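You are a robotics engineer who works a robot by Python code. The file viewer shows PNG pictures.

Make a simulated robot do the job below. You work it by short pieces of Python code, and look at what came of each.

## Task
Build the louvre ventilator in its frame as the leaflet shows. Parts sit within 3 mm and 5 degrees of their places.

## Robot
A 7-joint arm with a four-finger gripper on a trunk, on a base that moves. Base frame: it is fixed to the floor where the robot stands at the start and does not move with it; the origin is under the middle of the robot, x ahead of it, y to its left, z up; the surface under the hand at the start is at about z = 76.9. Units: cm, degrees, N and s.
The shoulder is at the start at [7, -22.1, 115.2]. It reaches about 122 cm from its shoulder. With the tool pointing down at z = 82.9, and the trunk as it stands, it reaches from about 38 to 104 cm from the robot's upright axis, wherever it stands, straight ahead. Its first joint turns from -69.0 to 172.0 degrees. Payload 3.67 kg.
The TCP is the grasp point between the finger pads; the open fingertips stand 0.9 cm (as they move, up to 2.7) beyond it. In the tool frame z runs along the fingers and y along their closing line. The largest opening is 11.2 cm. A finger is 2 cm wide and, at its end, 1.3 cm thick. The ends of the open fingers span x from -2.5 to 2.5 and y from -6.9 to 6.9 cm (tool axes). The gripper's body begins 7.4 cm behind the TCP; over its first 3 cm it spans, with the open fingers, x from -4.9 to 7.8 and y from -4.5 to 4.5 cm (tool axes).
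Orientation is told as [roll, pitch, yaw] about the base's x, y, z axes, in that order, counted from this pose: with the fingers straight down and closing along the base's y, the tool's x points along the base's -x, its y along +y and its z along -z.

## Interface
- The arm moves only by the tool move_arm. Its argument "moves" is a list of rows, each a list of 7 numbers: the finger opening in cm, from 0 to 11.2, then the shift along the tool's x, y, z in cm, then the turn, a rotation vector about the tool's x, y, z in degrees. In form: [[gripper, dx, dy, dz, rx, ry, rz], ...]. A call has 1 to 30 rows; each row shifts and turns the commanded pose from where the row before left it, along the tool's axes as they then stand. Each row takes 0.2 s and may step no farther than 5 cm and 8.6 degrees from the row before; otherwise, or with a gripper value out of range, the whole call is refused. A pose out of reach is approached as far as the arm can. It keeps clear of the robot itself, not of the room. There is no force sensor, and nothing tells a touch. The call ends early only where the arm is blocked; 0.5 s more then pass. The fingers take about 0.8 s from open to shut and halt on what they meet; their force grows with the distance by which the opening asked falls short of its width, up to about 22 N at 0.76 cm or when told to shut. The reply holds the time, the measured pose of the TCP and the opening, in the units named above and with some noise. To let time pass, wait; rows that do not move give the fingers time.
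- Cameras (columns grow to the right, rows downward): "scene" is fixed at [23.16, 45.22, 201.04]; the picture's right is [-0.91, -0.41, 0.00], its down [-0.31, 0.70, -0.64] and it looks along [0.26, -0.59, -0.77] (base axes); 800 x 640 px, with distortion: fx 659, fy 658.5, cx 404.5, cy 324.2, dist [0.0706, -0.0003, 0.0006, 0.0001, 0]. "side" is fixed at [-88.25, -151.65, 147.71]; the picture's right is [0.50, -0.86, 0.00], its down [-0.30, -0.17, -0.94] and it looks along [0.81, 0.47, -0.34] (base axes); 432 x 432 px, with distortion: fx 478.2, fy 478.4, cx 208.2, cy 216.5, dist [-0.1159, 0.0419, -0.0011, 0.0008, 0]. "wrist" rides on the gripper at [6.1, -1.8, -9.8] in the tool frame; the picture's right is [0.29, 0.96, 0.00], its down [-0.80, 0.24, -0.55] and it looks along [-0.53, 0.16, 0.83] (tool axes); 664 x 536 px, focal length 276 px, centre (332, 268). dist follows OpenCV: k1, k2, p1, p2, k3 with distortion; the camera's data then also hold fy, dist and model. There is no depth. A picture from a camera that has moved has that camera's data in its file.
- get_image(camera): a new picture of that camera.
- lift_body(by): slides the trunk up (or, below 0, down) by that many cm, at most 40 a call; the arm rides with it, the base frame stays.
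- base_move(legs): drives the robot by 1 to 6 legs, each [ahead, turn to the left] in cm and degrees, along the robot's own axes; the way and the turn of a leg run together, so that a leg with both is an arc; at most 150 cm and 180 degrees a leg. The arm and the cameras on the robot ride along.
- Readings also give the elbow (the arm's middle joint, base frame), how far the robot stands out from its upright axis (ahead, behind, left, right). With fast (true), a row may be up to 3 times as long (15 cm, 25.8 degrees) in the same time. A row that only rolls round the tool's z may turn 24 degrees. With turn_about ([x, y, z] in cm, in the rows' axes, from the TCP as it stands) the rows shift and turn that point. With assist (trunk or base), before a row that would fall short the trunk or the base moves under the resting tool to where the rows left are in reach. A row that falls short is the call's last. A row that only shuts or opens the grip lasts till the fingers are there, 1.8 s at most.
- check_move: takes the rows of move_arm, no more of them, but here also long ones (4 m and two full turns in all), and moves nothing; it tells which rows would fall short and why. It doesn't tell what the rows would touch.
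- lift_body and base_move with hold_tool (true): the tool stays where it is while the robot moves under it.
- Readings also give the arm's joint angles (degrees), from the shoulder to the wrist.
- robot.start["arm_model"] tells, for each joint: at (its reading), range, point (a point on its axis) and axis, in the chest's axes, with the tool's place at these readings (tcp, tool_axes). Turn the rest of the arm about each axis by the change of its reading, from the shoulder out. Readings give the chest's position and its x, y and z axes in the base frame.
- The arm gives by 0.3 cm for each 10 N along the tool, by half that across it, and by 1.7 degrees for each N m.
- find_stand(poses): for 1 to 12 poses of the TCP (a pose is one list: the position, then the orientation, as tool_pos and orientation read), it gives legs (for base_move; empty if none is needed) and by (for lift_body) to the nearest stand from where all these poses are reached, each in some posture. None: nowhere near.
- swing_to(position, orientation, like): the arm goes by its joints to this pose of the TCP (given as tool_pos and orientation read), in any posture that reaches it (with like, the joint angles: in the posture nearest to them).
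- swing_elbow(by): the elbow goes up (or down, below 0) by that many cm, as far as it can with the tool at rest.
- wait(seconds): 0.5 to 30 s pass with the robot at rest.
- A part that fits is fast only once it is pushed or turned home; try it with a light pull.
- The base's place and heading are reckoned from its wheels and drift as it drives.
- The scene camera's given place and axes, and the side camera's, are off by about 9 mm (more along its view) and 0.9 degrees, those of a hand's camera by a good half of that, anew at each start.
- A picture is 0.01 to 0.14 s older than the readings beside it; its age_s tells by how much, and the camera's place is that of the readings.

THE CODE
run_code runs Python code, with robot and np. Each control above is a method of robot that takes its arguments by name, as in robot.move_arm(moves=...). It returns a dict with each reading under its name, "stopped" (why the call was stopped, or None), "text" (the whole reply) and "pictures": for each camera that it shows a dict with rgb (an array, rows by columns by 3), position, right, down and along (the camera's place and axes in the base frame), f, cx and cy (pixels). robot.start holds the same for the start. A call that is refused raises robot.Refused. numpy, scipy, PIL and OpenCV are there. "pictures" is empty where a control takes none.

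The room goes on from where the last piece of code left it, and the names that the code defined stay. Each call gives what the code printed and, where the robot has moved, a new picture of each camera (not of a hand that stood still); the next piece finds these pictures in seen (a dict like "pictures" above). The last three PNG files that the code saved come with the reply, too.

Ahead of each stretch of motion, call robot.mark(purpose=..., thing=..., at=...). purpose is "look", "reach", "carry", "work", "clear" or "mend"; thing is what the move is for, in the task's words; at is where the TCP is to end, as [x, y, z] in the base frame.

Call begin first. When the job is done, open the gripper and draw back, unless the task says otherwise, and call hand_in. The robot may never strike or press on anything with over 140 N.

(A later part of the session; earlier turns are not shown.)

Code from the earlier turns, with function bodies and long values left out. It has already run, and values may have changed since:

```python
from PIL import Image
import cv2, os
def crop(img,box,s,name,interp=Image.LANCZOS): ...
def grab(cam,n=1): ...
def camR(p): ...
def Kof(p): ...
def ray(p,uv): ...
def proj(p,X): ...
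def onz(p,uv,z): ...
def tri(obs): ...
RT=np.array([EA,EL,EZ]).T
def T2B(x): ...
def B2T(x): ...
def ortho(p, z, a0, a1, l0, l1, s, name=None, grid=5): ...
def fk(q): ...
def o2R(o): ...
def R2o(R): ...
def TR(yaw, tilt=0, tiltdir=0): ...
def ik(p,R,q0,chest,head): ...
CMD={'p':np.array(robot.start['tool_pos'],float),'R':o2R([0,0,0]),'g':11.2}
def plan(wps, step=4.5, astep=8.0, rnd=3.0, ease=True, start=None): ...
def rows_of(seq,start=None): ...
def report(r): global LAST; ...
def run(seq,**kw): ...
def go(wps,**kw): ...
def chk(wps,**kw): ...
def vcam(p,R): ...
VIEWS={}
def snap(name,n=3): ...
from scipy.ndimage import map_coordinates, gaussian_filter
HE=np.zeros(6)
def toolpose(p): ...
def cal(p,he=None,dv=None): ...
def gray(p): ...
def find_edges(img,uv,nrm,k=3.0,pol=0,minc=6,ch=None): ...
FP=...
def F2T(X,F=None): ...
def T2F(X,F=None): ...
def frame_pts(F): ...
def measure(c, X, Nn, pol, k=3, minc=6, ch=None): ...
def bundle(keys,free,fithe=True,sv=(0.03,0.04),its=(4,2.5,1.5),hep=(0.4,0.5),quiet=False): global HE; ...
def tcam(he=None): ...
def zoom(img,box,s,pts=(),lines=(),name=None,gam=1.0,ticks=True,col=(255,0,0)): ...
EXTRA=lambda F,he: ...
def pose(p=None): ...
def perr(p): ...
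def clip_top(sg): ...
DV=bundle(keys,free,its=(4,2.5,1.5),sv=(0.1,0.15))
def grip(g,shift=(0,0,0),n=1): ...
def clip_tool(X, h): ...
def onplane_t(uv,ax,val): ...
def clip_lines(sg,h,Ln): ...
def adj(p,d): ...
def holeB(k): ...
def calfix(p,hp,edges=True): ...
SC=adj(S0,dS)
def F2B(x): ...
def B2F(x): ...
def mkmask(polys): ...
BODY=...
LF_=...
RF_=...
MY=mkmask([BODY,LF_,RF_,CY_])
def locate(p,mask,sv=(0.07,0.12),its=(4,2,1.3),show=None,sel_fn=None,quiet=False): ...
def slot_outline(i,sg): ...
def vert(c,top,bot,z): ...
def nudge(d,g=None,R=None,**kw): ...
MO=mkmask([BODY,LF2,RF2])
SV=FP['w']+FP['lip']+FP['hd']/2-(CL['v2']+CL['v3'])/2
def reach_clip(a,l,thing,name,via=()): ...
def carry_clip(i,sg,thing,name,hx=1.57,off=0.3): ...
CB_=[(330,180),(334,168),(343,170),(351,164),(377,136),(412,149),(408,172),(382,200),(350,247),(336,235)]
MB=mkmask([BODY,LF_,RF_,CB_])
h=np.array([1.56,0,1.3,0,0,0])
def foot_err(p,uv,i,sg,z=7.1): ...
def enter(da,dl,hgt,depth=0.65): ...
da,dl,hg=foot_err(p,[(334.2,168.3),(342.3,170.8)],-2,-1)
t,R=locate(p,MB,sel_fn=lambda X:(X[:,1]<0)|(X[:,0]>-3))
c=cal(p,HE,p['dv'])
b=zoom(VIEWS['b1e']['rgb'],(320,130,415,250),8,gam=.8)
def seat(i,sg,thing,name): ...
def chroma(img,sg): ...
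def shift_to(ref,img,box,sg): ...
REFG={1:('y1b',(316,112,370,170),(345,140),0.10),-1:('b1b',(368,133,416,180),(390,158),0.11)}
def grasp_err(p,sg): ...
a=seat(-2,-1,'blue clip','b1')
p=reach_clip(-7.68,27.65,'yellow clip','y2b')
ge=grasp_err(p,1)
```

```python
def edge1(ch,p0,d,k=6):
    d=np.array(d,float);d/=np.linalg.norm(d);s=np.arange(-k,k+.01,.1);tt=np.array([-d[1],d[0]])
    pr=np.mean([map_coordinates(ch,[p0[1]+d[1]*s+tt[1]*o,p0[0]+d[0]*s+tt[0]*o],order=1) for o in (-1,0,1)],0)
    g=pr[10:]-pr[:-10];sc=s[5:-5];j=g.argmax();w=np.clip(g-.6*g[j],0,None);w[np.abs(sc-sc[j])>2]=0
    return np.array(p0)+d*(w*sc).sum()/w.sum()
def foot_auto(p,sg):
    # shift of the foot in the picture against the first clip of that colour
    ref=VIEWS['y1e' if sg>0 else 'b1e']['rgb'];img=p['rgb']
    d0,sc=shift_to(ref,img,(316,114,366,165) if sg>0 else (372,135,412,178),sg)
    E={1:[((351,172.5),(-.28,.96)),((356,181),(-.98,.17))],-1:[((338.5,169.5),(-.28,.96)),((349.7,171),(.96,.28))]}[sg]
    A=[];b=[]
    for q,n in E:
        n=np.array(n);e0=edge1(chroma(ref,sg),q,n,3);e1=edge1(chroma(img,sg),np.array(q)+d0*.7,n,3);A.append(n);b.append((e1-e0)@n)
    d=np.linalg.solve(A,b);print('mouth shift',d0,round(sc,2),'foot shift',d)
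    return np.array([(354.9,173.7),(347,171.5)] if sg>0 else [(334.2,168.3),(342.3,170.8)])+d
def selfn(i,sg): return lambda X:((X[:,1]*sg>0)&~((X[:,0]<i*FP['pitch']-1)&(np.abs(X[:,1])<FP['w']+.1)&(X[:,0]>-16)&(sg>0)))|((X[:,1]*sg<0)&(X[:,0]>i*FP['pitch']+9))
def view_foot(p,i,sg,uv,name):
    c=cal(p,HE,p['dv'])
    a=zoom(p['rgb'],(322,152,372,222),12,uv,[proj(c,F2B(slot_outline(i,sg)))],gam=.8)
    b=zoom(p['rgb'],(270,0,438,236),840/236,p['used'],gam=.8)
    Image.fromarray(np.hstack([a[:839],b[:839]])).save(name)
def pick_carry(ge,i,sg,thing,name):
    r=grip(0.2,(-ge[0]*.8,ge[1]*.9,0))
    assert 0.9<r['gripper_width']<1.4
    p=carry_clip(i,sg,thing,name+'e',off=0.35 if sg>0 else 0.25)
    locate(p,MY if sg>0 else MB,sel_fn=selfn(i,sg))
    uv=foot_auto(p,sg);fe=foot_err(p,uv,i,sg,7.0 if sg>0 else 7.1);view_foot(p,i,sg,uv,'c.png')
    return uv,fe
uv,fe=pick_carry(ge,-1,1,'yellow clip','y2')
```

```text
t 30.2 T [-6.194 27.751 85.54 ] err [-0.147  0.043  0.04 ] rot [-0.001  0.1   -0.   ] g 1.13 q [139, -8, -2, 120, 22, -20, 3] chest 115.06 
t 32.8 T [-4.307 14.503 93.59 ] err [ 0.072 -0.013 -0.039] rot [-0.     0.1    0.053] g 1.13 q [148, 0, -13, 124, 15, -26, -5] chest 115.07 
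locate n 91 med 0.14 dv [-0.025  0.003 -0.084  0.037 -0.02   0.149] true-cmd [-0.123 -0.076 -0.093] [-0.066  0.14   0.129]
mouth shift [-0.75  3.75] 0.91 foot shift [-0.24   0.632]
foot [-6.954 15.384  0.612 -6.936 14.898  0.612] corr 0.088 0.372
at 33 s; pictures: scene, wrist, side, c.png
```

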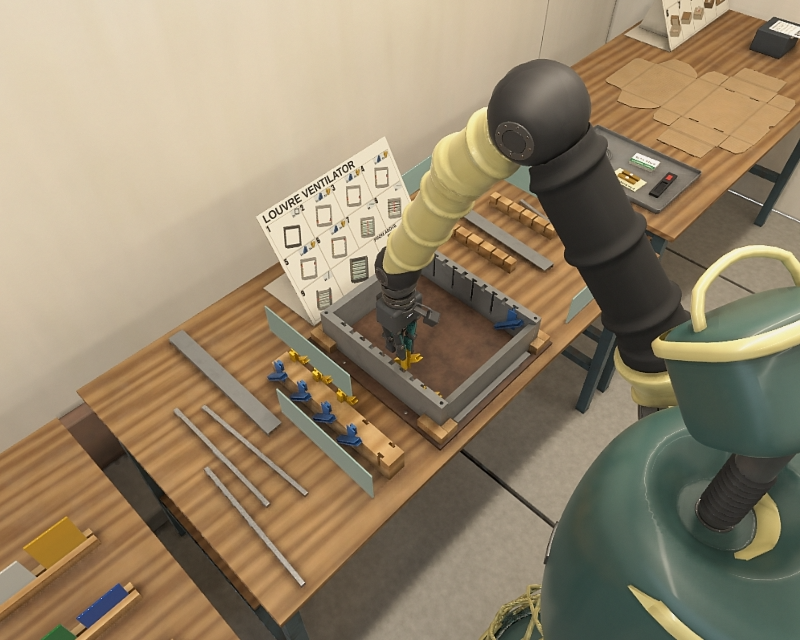

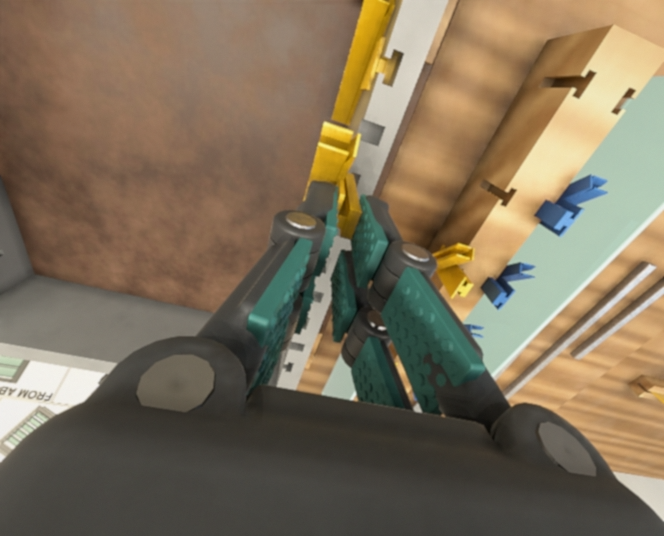

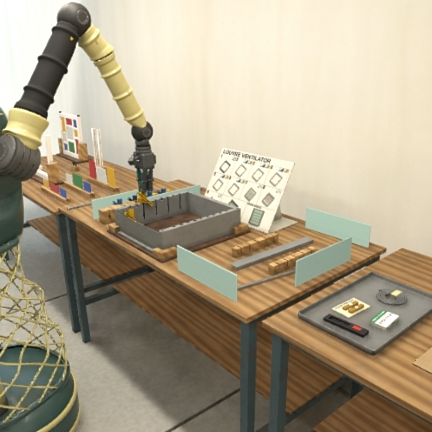

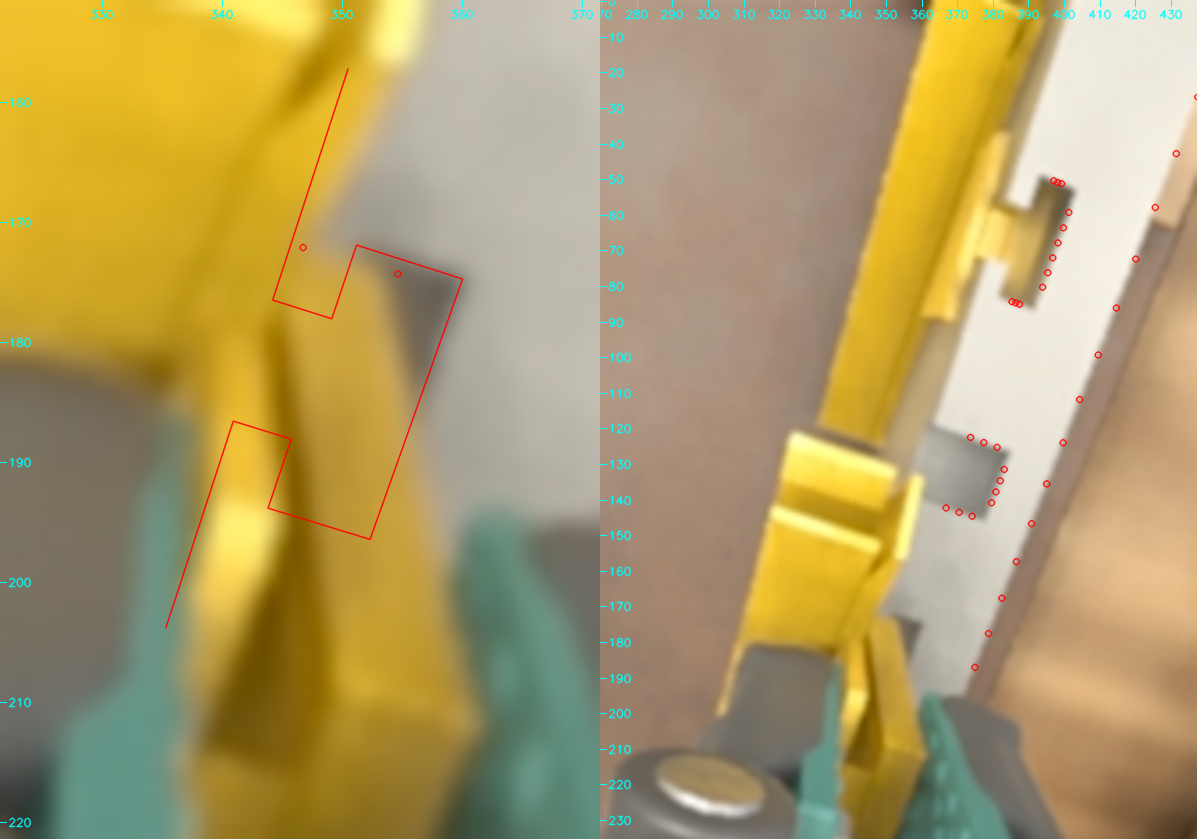

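```python
def chroma(img,sg):
    f=img.astype(np.float32);return (f[...,0]-f[...,2])*sg
p=VIEWS['y2e'];uv=foot_auto(p,1);fe=foot_err(p,uv,-1,1,7.0)
def cz(img,sg,pts):
    ch=np.clip(chroma(img,sg)*1.5+40,0,255).astype(np.uint8);return zoom(np.dstack([ch]*3),(335,162,365,200),13,pts)
Image.fromarray(np.vstack([np.hstack([cz(VIEWS['y1e']['rgb'],1,[(354.9,173.7),(347,171.5)]),cz(VIEWS['y1d']['rgb'],1,[(354.9,173.7),(347,171.5)]),cz(p['rgb'],1,uv)]),np.hstack([zoom(VIEWS[k]['rgb'],(335,162,365,200),13) for k in ('y1e','y1d','y2e')])])).save('a.png')
```

```text
mouth shift [-0.75  3.75] 0.91 foot shift [-1.08   0.456]
foot [-6.949 15.333  0.612 -6.931 14.847  0.612] corr 0.083 0.422
at 33 s; pictures: a.png
```

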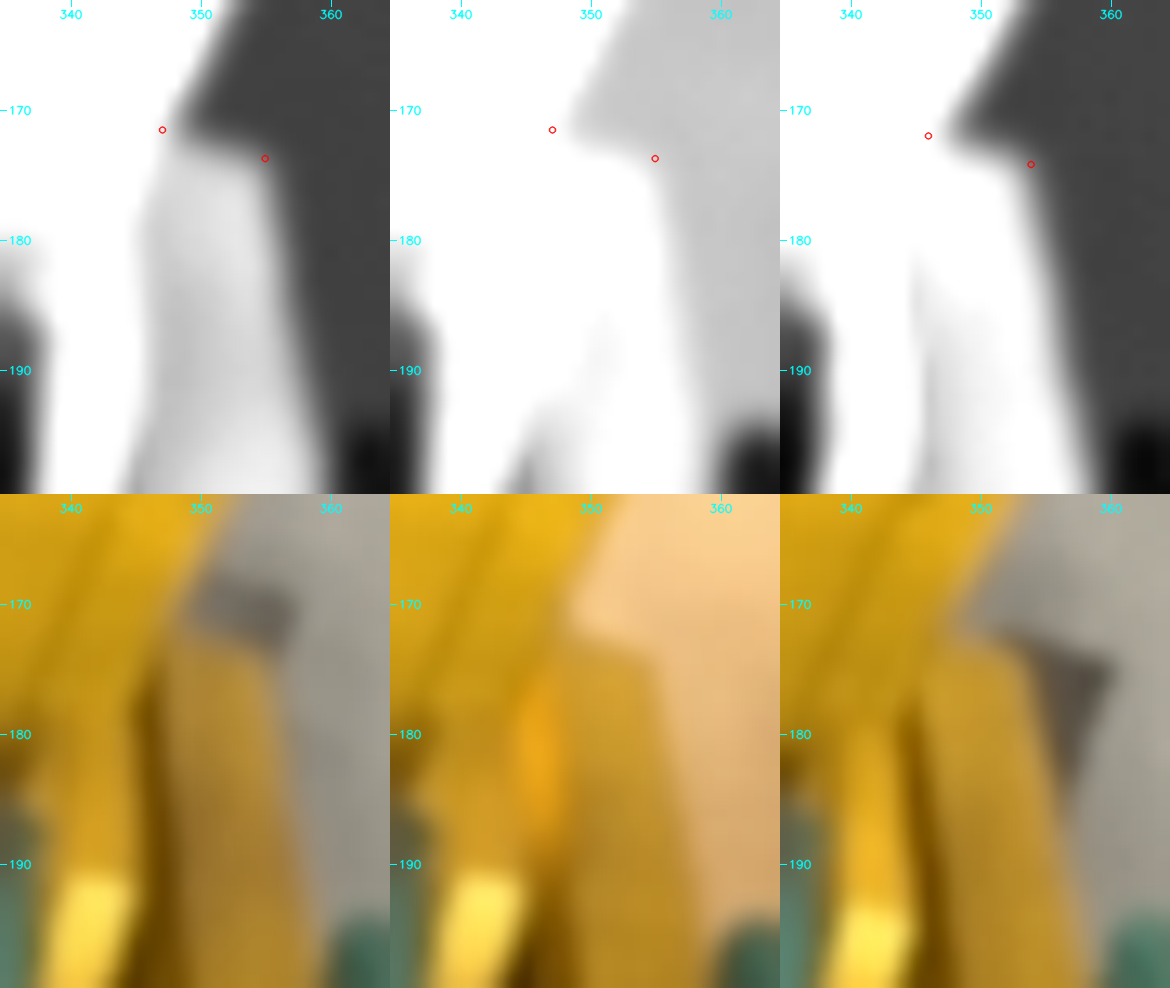

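```python
def enter_check(uv,fe,i,sg,name):
    enter(*fe)
    p=snap(name+'f',3);t,R=locate(p,MY if sg>0 else MB,sel_fn=selfn(i,sg))
    foot_err(p,uv,i,sg,7.0 if sg>0 else 7.1)
    d,sc=shift_to(VIEWS[name+'e']['rgb'],p['rgb'],(316,116,356,168) if sg>0 else (376,135,412,178),sg)
    ez=((t-p['cmd']['p'])@RT)[2]
    c=cal(p,HE,p['dv'])
    bx=(305,110,385,245) if sg>0 else (320,120,415,255)
    Image.fromarray(np.hstack([zoom(p['rgb'],bx,7,(),[proj(c,F2B(slot_outline(i,sg)))],gam=.8),zoom(VIEWS[name+'e']['rgb'],bx,7,gam=.8)])).save('c.png')
    ok=np.abs(d).max()<=1.0 and ez<0.22
    print('slip',d,'z lag',round(ez,2),'OK' if ok else 'NOT IN');return ok
ok=enter_check(uv,fe,-1,1,'y2')
```

```text
t 34.3 T [-4.369 15.024 92.39 ] err [-0.074  0.085  0.023] rot [-0.     0.1    0.053] g 1.13 q [147, 1, -12, 123, 15, -25, -5] chest 115.07 
locate n 78 med 0.16 dv [ 0.013  0.049  0.003 -0.033 -0.058  0.052] true-cmd [-0.112 -0.044 -0.044] [0.004 0.141 0.12 ]
foot [-6.853 15.797 -0.6   -6.836 15.31  -0.6  ] corr -0.013 -0.041
slip [-0.5   0.25] z lag -0.04 OK
at 34 s; pictures: scene, wrist, side, c.png
```

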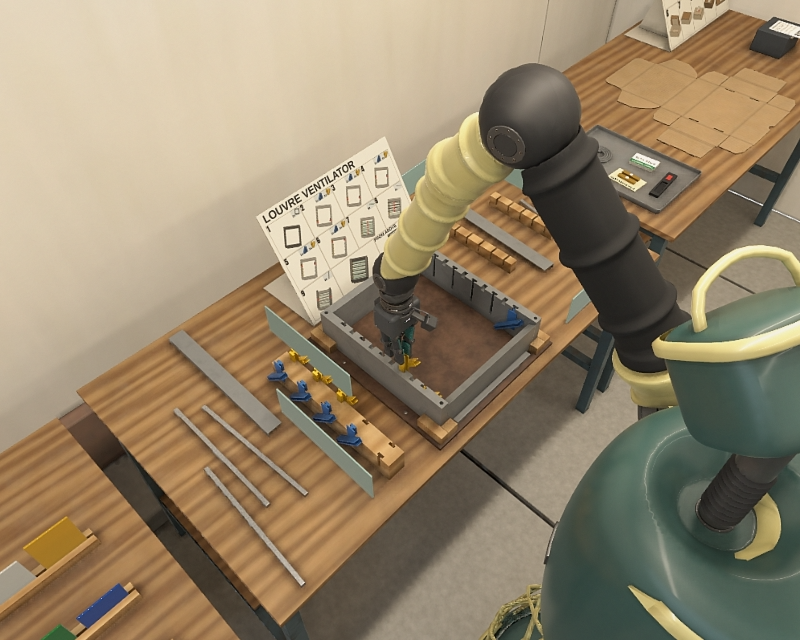

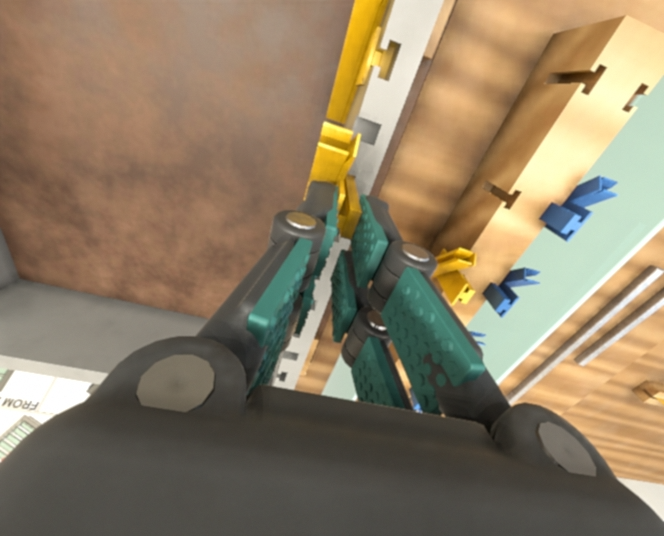

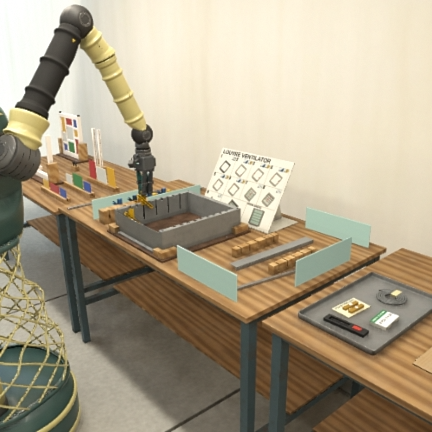

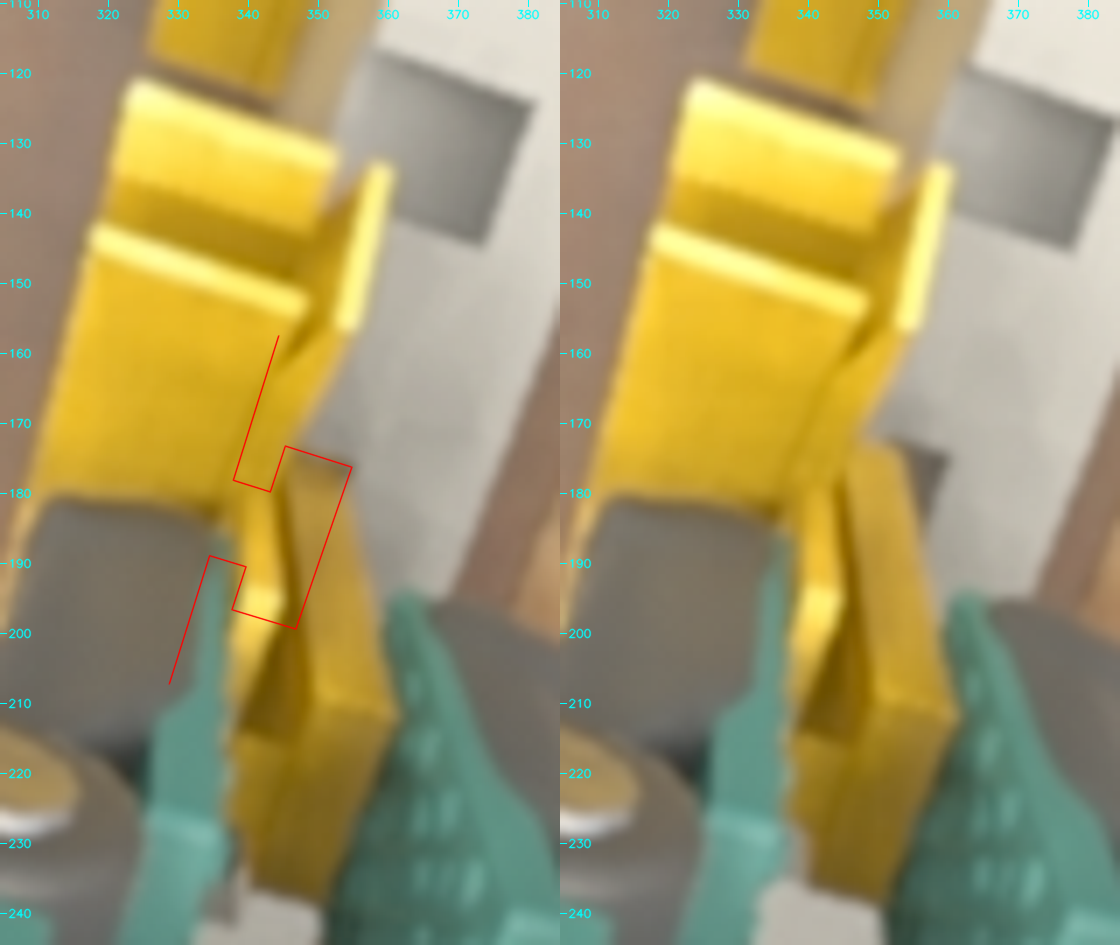

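```python
Image.fromarray(seat(-1,1,'yellow clip','y2')).save('a.png')
p=reach_clip(-7.6,31.56,'blue clip','b2b')
ge=grasp_err(p,-1)
zoom(p['rgb'],(310,120,420,260),6,(),clip_lines(-1,np.array([1.56+ge[0],ge[1],1.25,0,0,0]),2.37),name='b.png',gam=.8)
assert ge[2]>.8 and abs(ge[0])<.4 and abs(ge[1])<.35
uv,fe=pick_carry(ge,-1,-1,'blue clip','b2')
```

```text
t 35.4 T [-4.398 15.045 88.91 ] err [-0.103  0.106 -0.083] rot [0.    0.    0.053] g 1.13 q [143, 2, -12, 123, 15, -21, -5] chest 115.07 
t 36.0 T [-4.337 14.993 88.97 ] err [-0.042  0.054 -0.023] rot [0.    0.    0.053] g 2.52 q [143, 2, -12, 123, 15, -21, -5] chest 115.07 
locate n 100 med 0.14 dv [ 0.007 -0.083 -0.009 -0.01   0.038  0.047] true-cmd [-0.184 -0.02   0.006] [0.019 0.156 0.168]
t 38.3 T [-6.087 31.677 85.39 ] err [ 0.013  0.117 -0.11 ] rot [-0.001  0.1   -0.   ] g 2.52 q [139, -11, 0, 118, 23, -22, 5] chest 115.06 
shift px [ 0.25 -0.75] 0.99 dx 0.03 y 0.11
t 39.0 T [-5.962 31.627 85.66 ] err [ 0.161 -0.03   0.16 ] rot [-0.101  0.099  0.   ] g 1.12 q [139, -11, 0, 118, 23, -22, 5] chest 115.06 
t 43.8 T [ -4.237 -15.309  93.86 ] err [ 0.012 -0.045  0.231] rot [-0.     0.1    0.053] g 1.12 q [154, 22, -37, 118, 0, -28, -22] chest 115.3 
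locate n 99 med 0.12 dv [-0.083  0.144 -0.051  0.034 -0.007  0.091] true-cmd [-0.011  0.051  0.206] [0.034 0.12  0.089]
mouth shift [ 0.25 -1.25] 1.0 foot shift [ 0.912 -0.591]
foot [ -6.837 -15.465   0.811  -6.841 -14.966   0.811] corr -0.018 -0.297
at 44 s; pictures: scene, wrist, side, a.png, b.png, c.png
```

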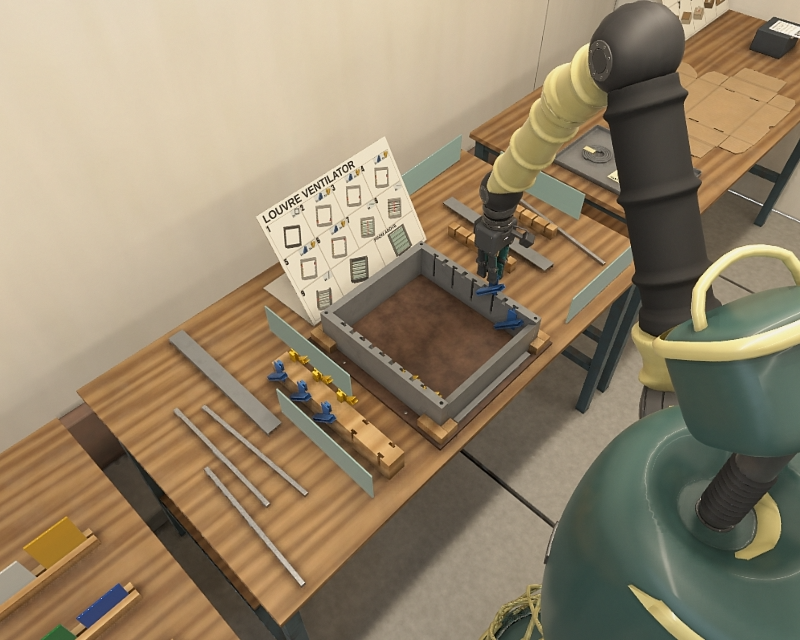

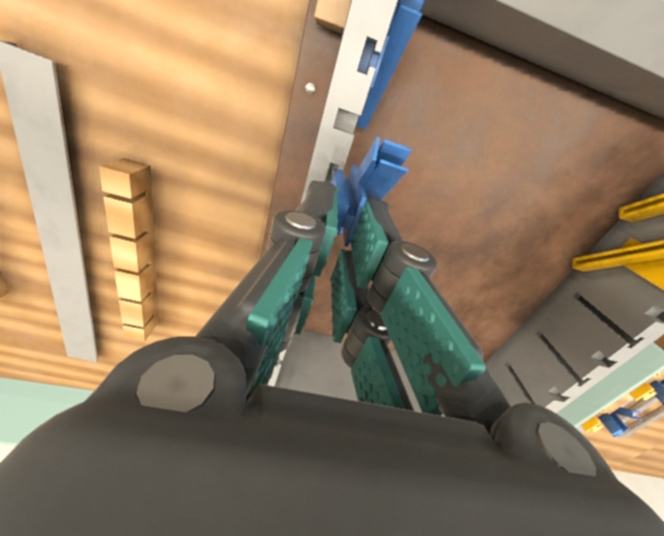

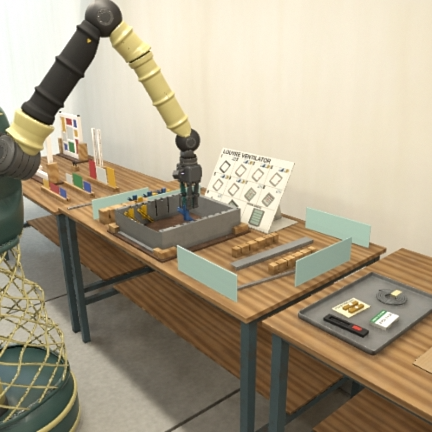

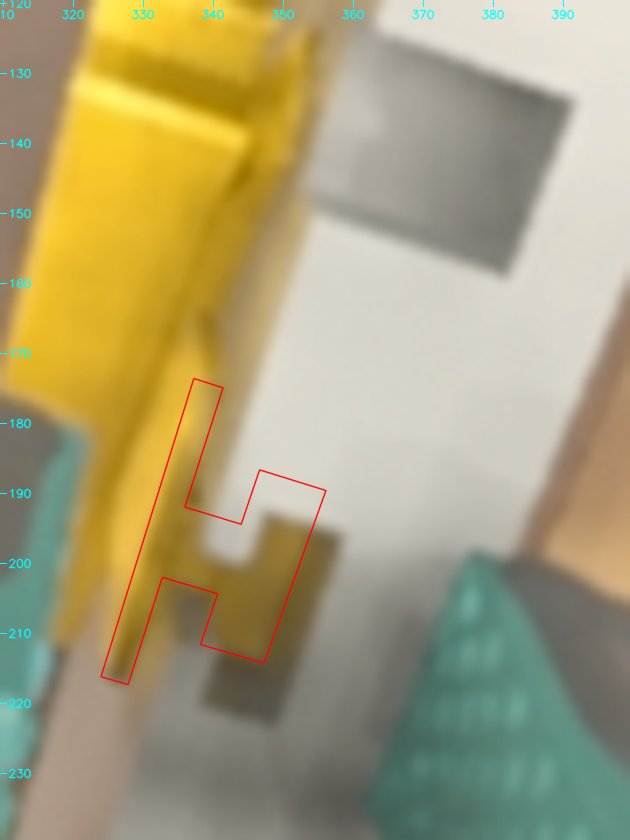

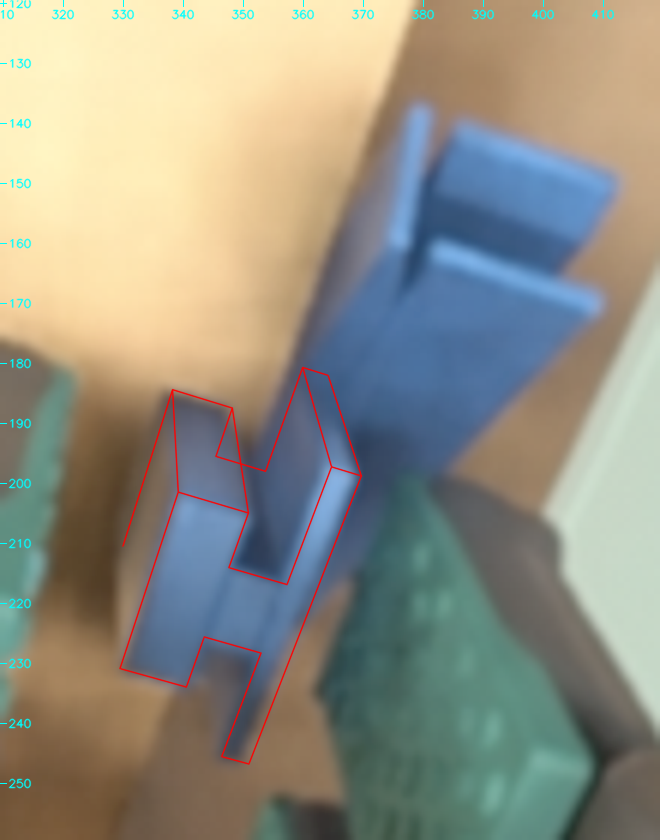

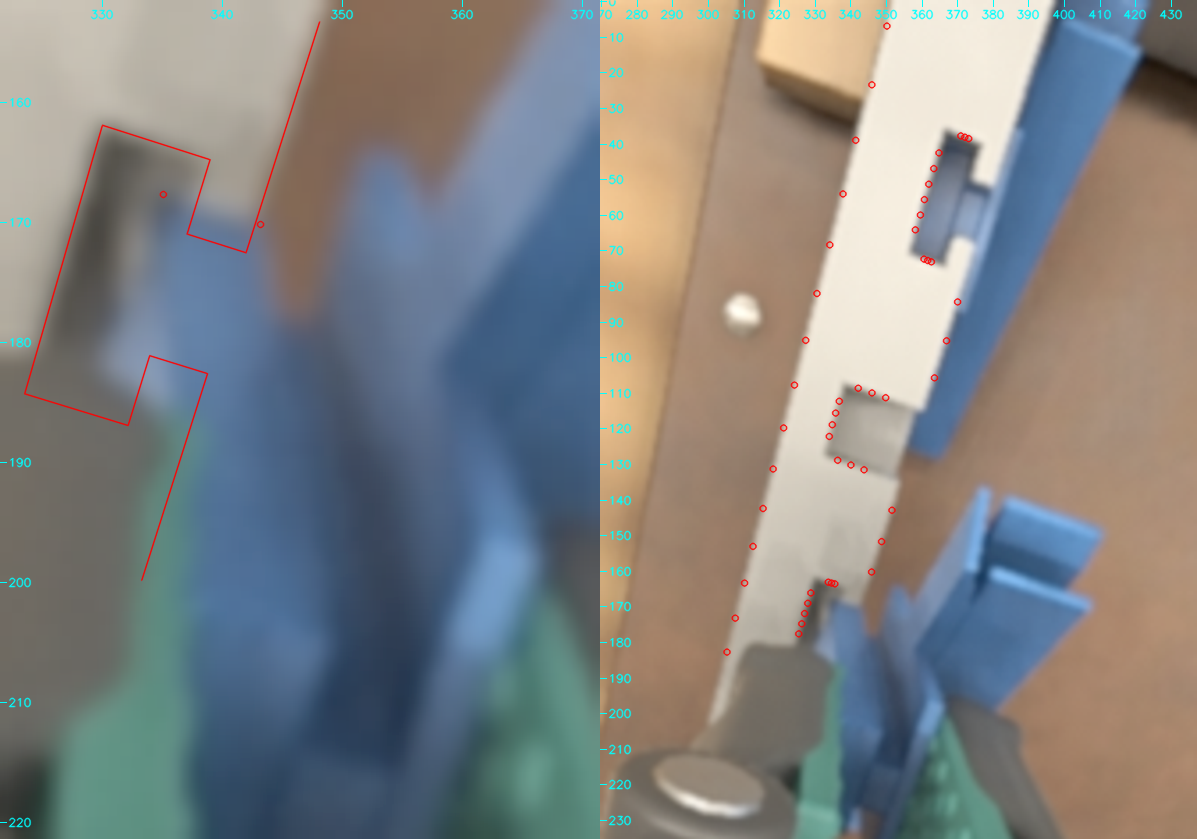

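```python
ok=enter_check(uv,(fe[0],fe[1]+0.012,fe[2]),-1,-1,'b2')
assert ok
Image.fromarray(seat(-1,-1,'blue clip','b2')).save('a.png')
DV2={k:VIEWS[k].get('dv',DV.get(k)) for k in VIEWS}
def C(k): return cal(VIEWS[k],HE,DV2.get(k) if DV2.get(k) is not None else VIEWS[k].get('dv'))
cj=C('jambL')
print('B2 near end',vert(cj,(429.2,180.6),(454,225.8),76.0))
print('B2 far end',vert(cj,(343.5,333),(344.5,383),76.0))
print('scene B2',vert(SC,(352.5,396),(349.7,374.7),76.0))
for z in (83.2,83.6,84): print(z,B2T(onz(cj,[(454,225.8),(344.5,383)],z)).ravel(),B2T(onz(SC,[(349.7,374.7),(265.5,306)],z)).ravel())
zoom(cj['rgb'],(330,165,475,395),5,name='b.png')
```

```text
t 45.3 T [ -4.258 -15.369  92.32 ] err [0.01  0.18  0.151] rot [-0.     0.1    0.053] g 1.12 q [153, 23, -37, 118, 0, -27, -22] chest 115.3 
locate n 87 med 0.11 dv [ 0.007  0.164 -0.048  0.125 -0.049  0.071] true-cmd [0.005 0.03  0.066] [0.07  0.107 0.099]
foot [ -6.839 -15.767  -0.792  -6.843 -15.268  -0.791] corr -0.016 0.005
slip [0. 0.] z lag 0.07 OK
t 46.4 T [ -4.294 -15.532  88.93 ] err [-0.027  0.017  0.046] rot [-0.     0.1    0.053] g 1.12 q [150, 25, -36, 118, 0, -24, -22] chest 115.3 
t 46.9 T [ -4.249 -15.568  88.98 ] err [ 0.019 -0.019  0.096] rot [0.1   0.1   0.053] g 2.52 q [150, 25, -36, 118, 0, -24, -23] chest 115.3 
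locate n 130 med 0.13 dv [-0.017  0.081 -0.158 -0.011 -0.035 -0.027] true-cmd [ 0.034 -0.045  0.066] [0.182 0.14  0.086]
B2 near end (array([ 1.755, 23.505, 76.   ]), np.float64(84.98677845159582))
B2 far end (array([30.425, 23.423, 76.   ]), np.float64(84.88790861876993))
scene B2 (array([ 2.08 , 22.985, 76.   ]), np.float64(84.17160351984701))
83.2 [ 2.54  24.63  83.2   33.539 24.727 83.2  ] [ 2.693 22.62  83.2   31.718 22.881 83.2  ]
83.6 [ 2.358 24.383 83.6   32.781 24.478 83.6  ] [ 2.461 22.797 83.6   31.386 23.057 83.6  ]
84 [ 2.176 24.136 84.    32.023 24.229 84.   ] [ 2.229 22.974 84.    31.054 23.233 84.   ]
at 47 s; pictures: scene, wrist, side, c.png, a.png, b.png
```

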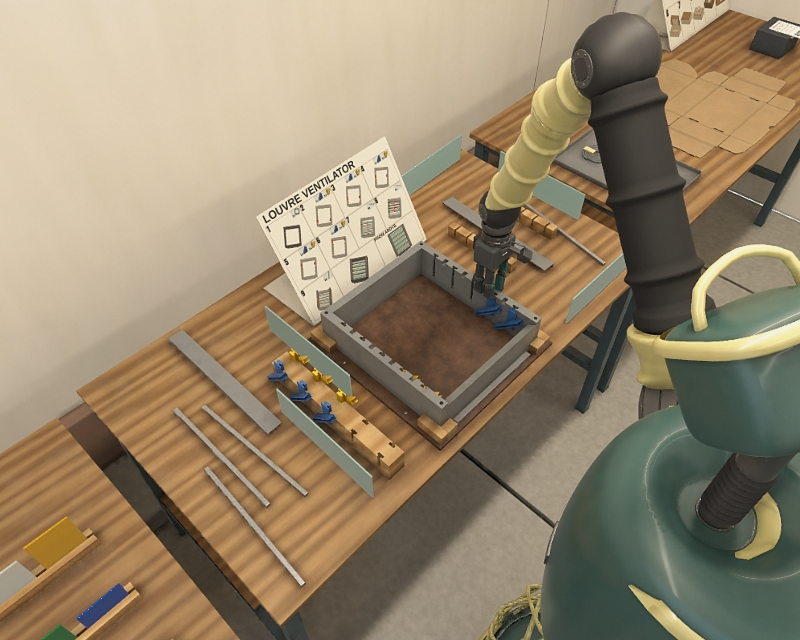

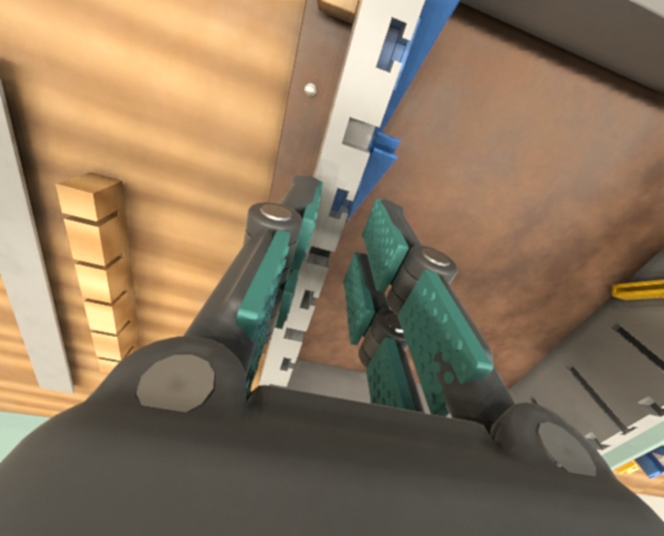

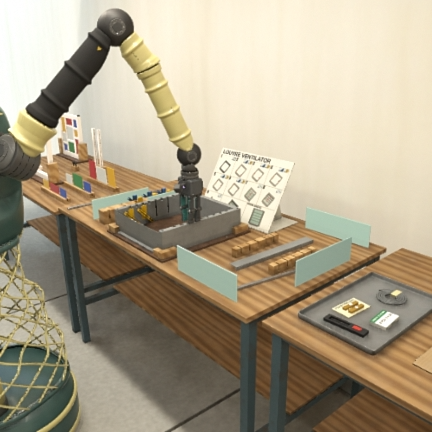

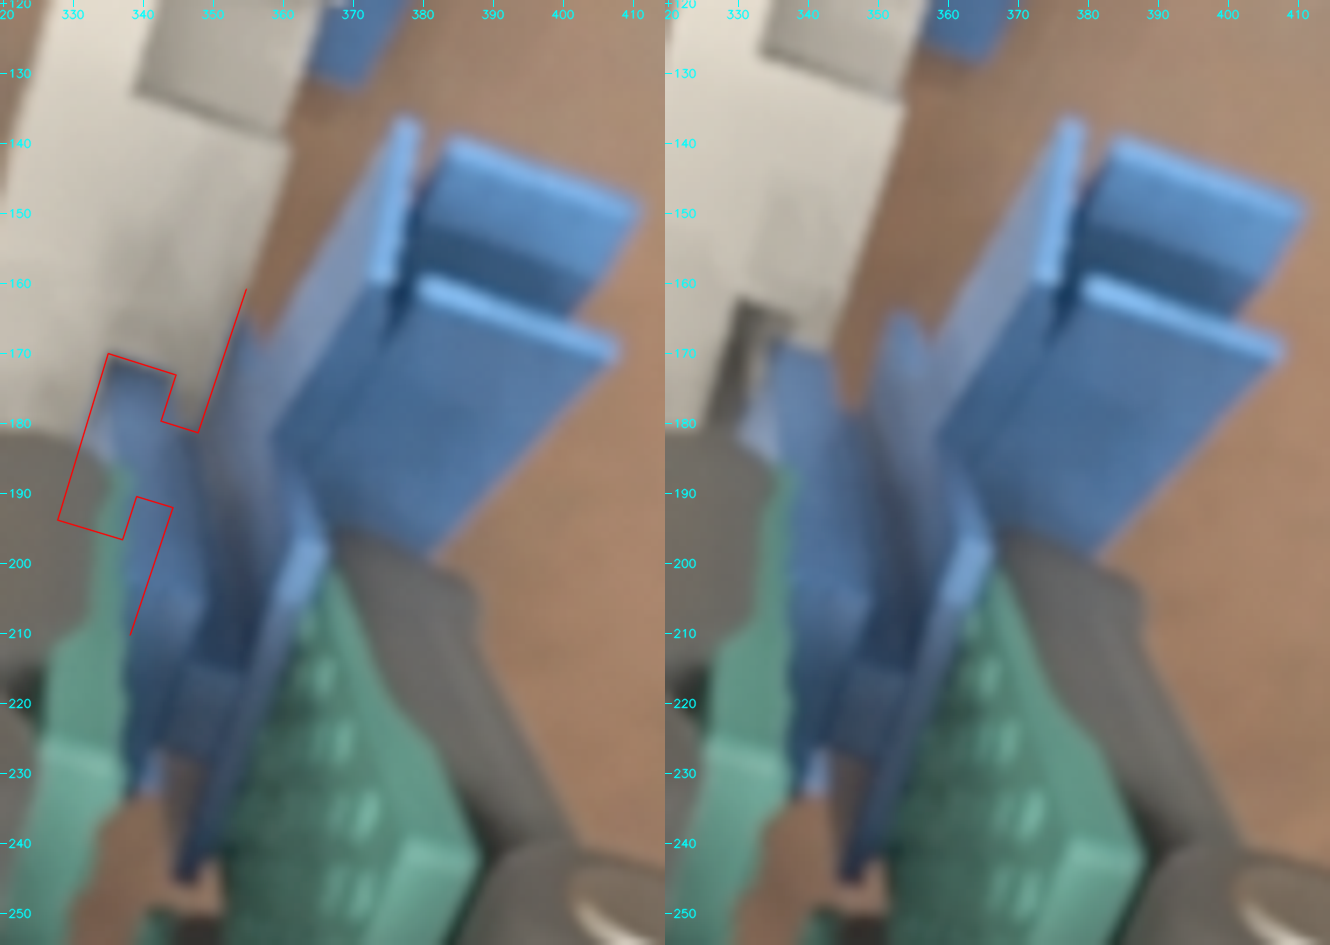

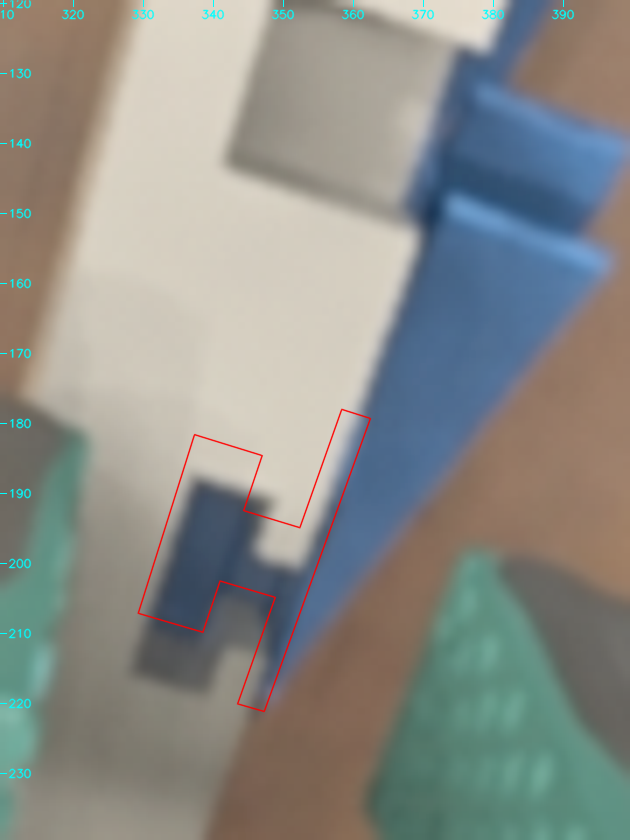

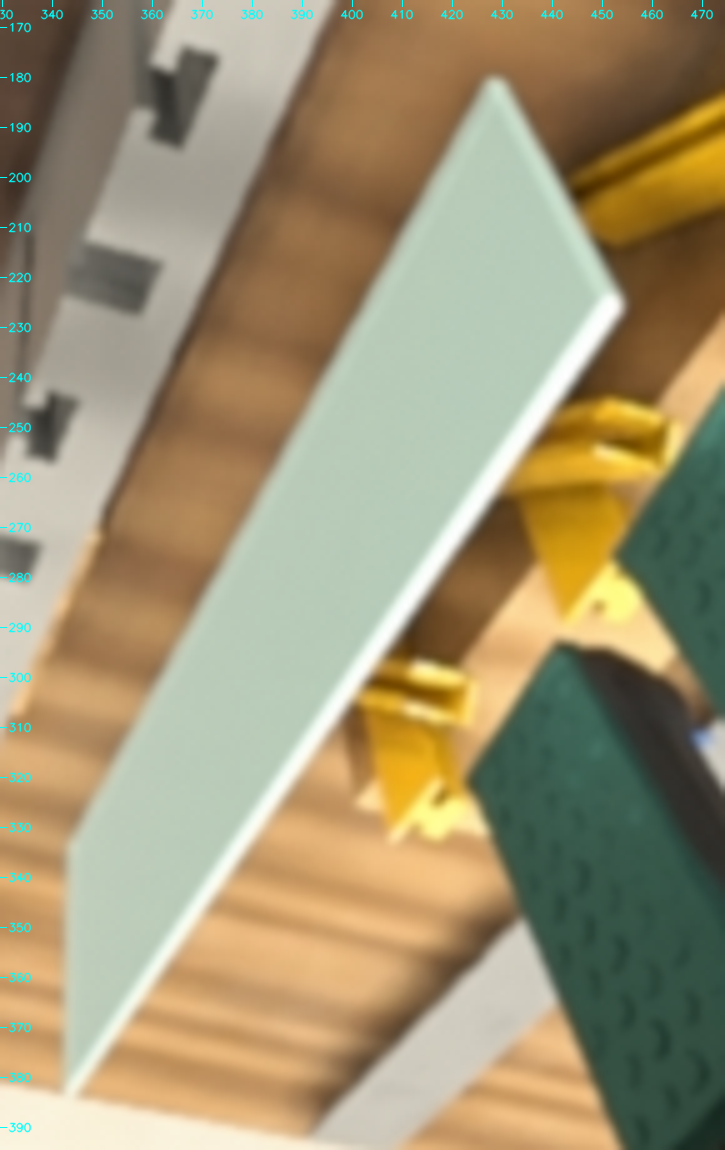

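```python
def fetch(a,l,i,sg,name):
    thing='yellow clip' if sg>0 else 'blue clip'
    p=reach_clip(a,l,thing,name+'b')
    ge=grasp_err(p,sg)
    zoom(p['rgb'],(300,110,420,260),5,(),clip_lines(sg,np.array([1.56+ge[0],ge[1],1.25,0,0,0]),2.37),name='b.png',gam=.8)
    assert ge[2]>.8 and abs(ge[0])<.4 and abs(ge[1])<.35
    return pick_carry(ge,i,sg,thing,name)
uv,fe=fetch(0.25,27.76,0,1,'y3')
```

```text
t 51.1 T [ 1.795 27.832 85.62 ] err [0.045 0.072 0.12 ] rot [-0.001  0.1   -0.   ] g 2.52 q [135, -6, -5, 110, 18, -27, 4] chest 115.1 
shift px [-5.  -1.5] 0.98 dx -0.01 y -0.1
t 52.1 T [ 1.785 27.743 85.7  ] err [0.03 0.07 0.2 ] rot [ 0.099  0.201 -0.   ] g 1.11 q [135, -6, -5, 110, 18, -27, 4] chest 115.09 
t 54.7 T [ 1.779 14.75  93.66 ] err [-0.024  0.207  0.031] rot [0.099 0.2   0.053] g 1.11 q [144, 2, -14, 115, 13, -31, -4] chest 115.08 
locate n 67 med 0.12 dv [ 0.081 -0.144  0.077 -0.073 -0.064  0.145] true-cmd [-0.115 -0.009  0.001] [0.044 0.138 0.104]
mouth shift [ 0.25 -0.75] 0.86 foot shift [-0.066 -0.547]
foot [-0.83  15.452  0.706 -0.813 14.967  0.706] corr 0.146 0.303
at 55 s; pictures: scene, wrist, side, b.png, c.png
```

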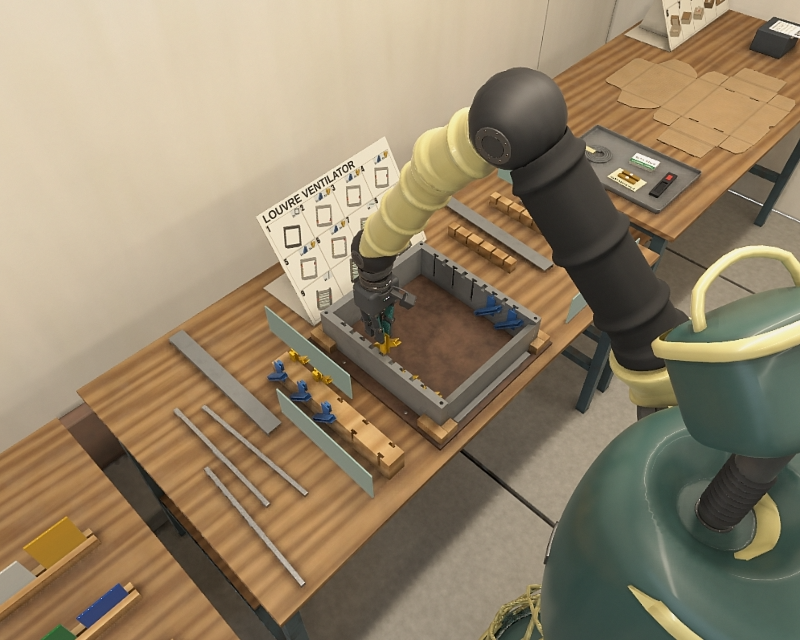

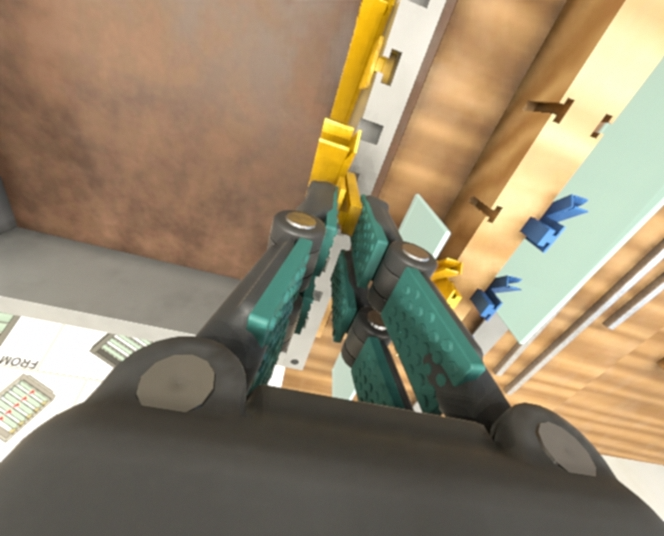

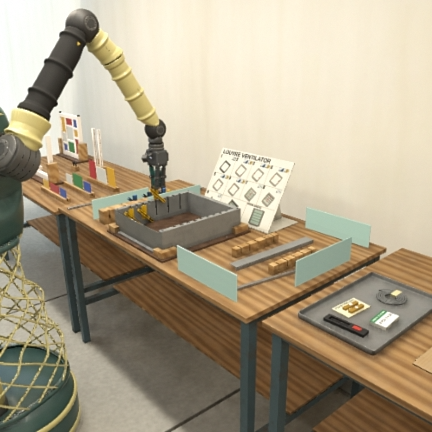

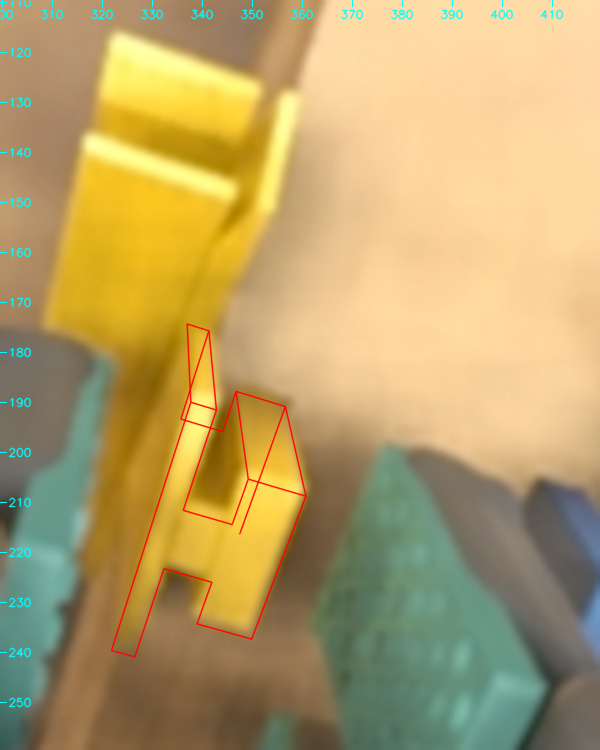

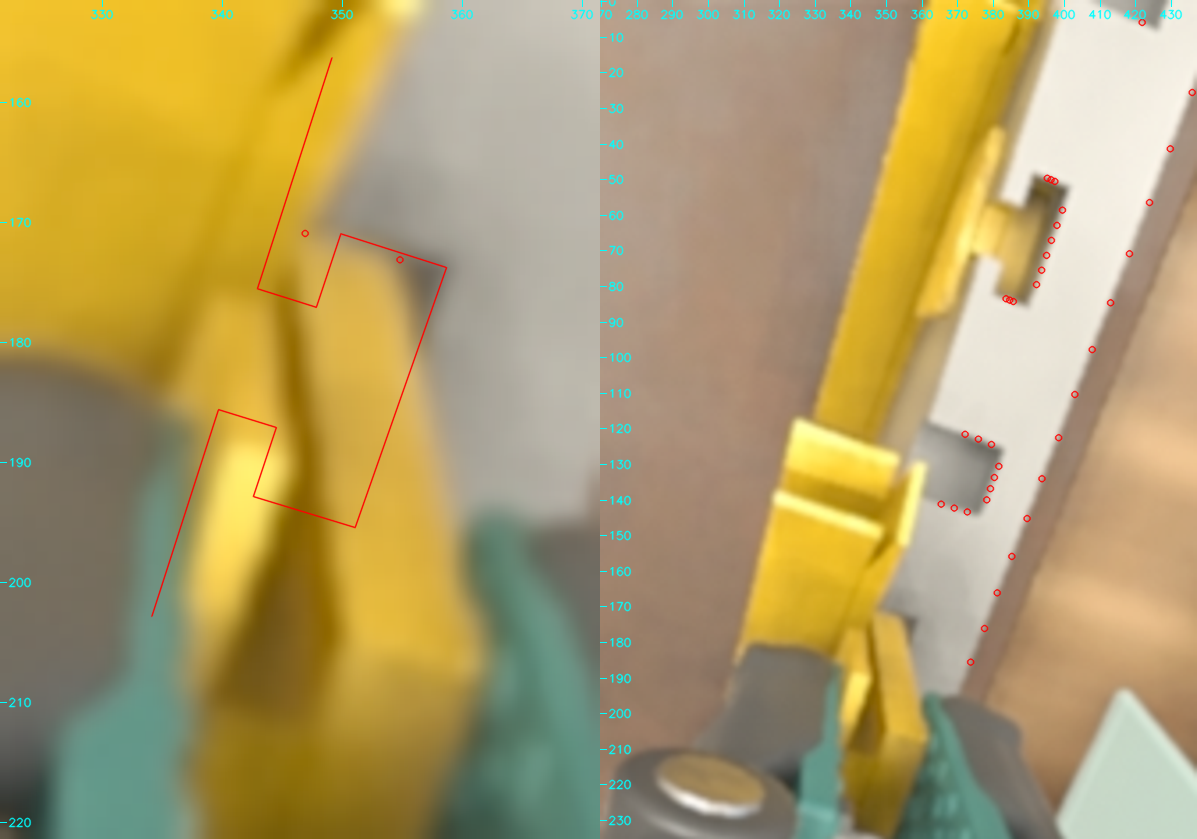

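```python
ok=enter_check(uv,(0.12,0.29,0.58),0,1,'y3')
assert ok
Image.fromarray(seat(0,1,'yellow clip','y3')).save('a.png')
uv,fe=fetch(0.19,31.66,0,-1,'b3')
```

```text
t 56.1 T [ 1.903 14.965 92.41 ] err [-0.021  0.132  0.011] rot [ 0.199  0.301 -0.148] g 1.11 q [143, 2, -13, 115, 13, -30, -4] chest 115.08 
locate n 66 med 0.12 dv [-0.007 -0.134 -0.103 -0.188 -0.034  0.033] true-cmd [-0.09  -0.022  0.078] [0.235 0.282 0.05 ]
foot [-0.701 15.755 -0.438 -0.684 15.269 -0.44 ] corr 0.017 0.001
slip [-0.25  0.25] z lag 0.08 OK
t 57.2 T [ 1.877 14.86  89.16 ] err [-0.046  0.027  0.288] rot [ 0.2    0.001 -0.147] g 1.11 q [140, 3, -13, 115, 14, -26, -4] chest 115.08 
t 57.8 T [ 1.926 14.814 88.94 ] err [ 0.003 -0.019  0.068] rot [ 0.3    0.101 -0.147] g 2.52 q [140, 3, -13, 115, 14, -26, -4] chest 115.08 
locate n 97 med 0.15 dv [ 0.03  -0.022 -0.046 -0.019  0.122  0.124] true-cmd [-0.115 -0.184  0.053] [ 0.261  0.204 -0.046]
t 59.9 T [ 1.69  31.638 85.56 ] err [ 0.    -0.022  0.06 ] rot [-0.101  0.2   -0.2  ] g 2.52 q [134, -10, -4, 108, 21, -28, 6] chest 115.13 
shift px [-1.75 -1.75] 0.99 dx 0.04 y 0.02
t 60.9 T [ 1.748 31.51  85.72 ] err [ 0.09  -0.167  0.22 ] rot [-0.101  0.2   -0.2  ] g 1.13 q [134, -10, -4, 108, 21, -28, 6] chest 115.14 
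t 65.0 T [  1.942 -15.316  93.7  ] err [ 0.01  -0.078  0.071] rot [-0.101  0.2   -0.147] g 1.13 q [150, 23, -34, 110, 1, -33, -21] chest 115.15 
locate n 78 med 0.12 dv [-0.099  0.112  0.045  0.108  0.001  0.131] true-cmd [-0.066 -0.004  0.056] [ 0.067  0.176 -0.077]
mouth shift [-0.5  -1.25] 1.0 foot shift [1.125 0.153]
foot [ -0.684 -15.485   0.662  -0.686 -14.985   0.662] corr 0.01 -0.278
at 65 s; pictures: scene, wrist, side, a.png, b.png, c.png
```

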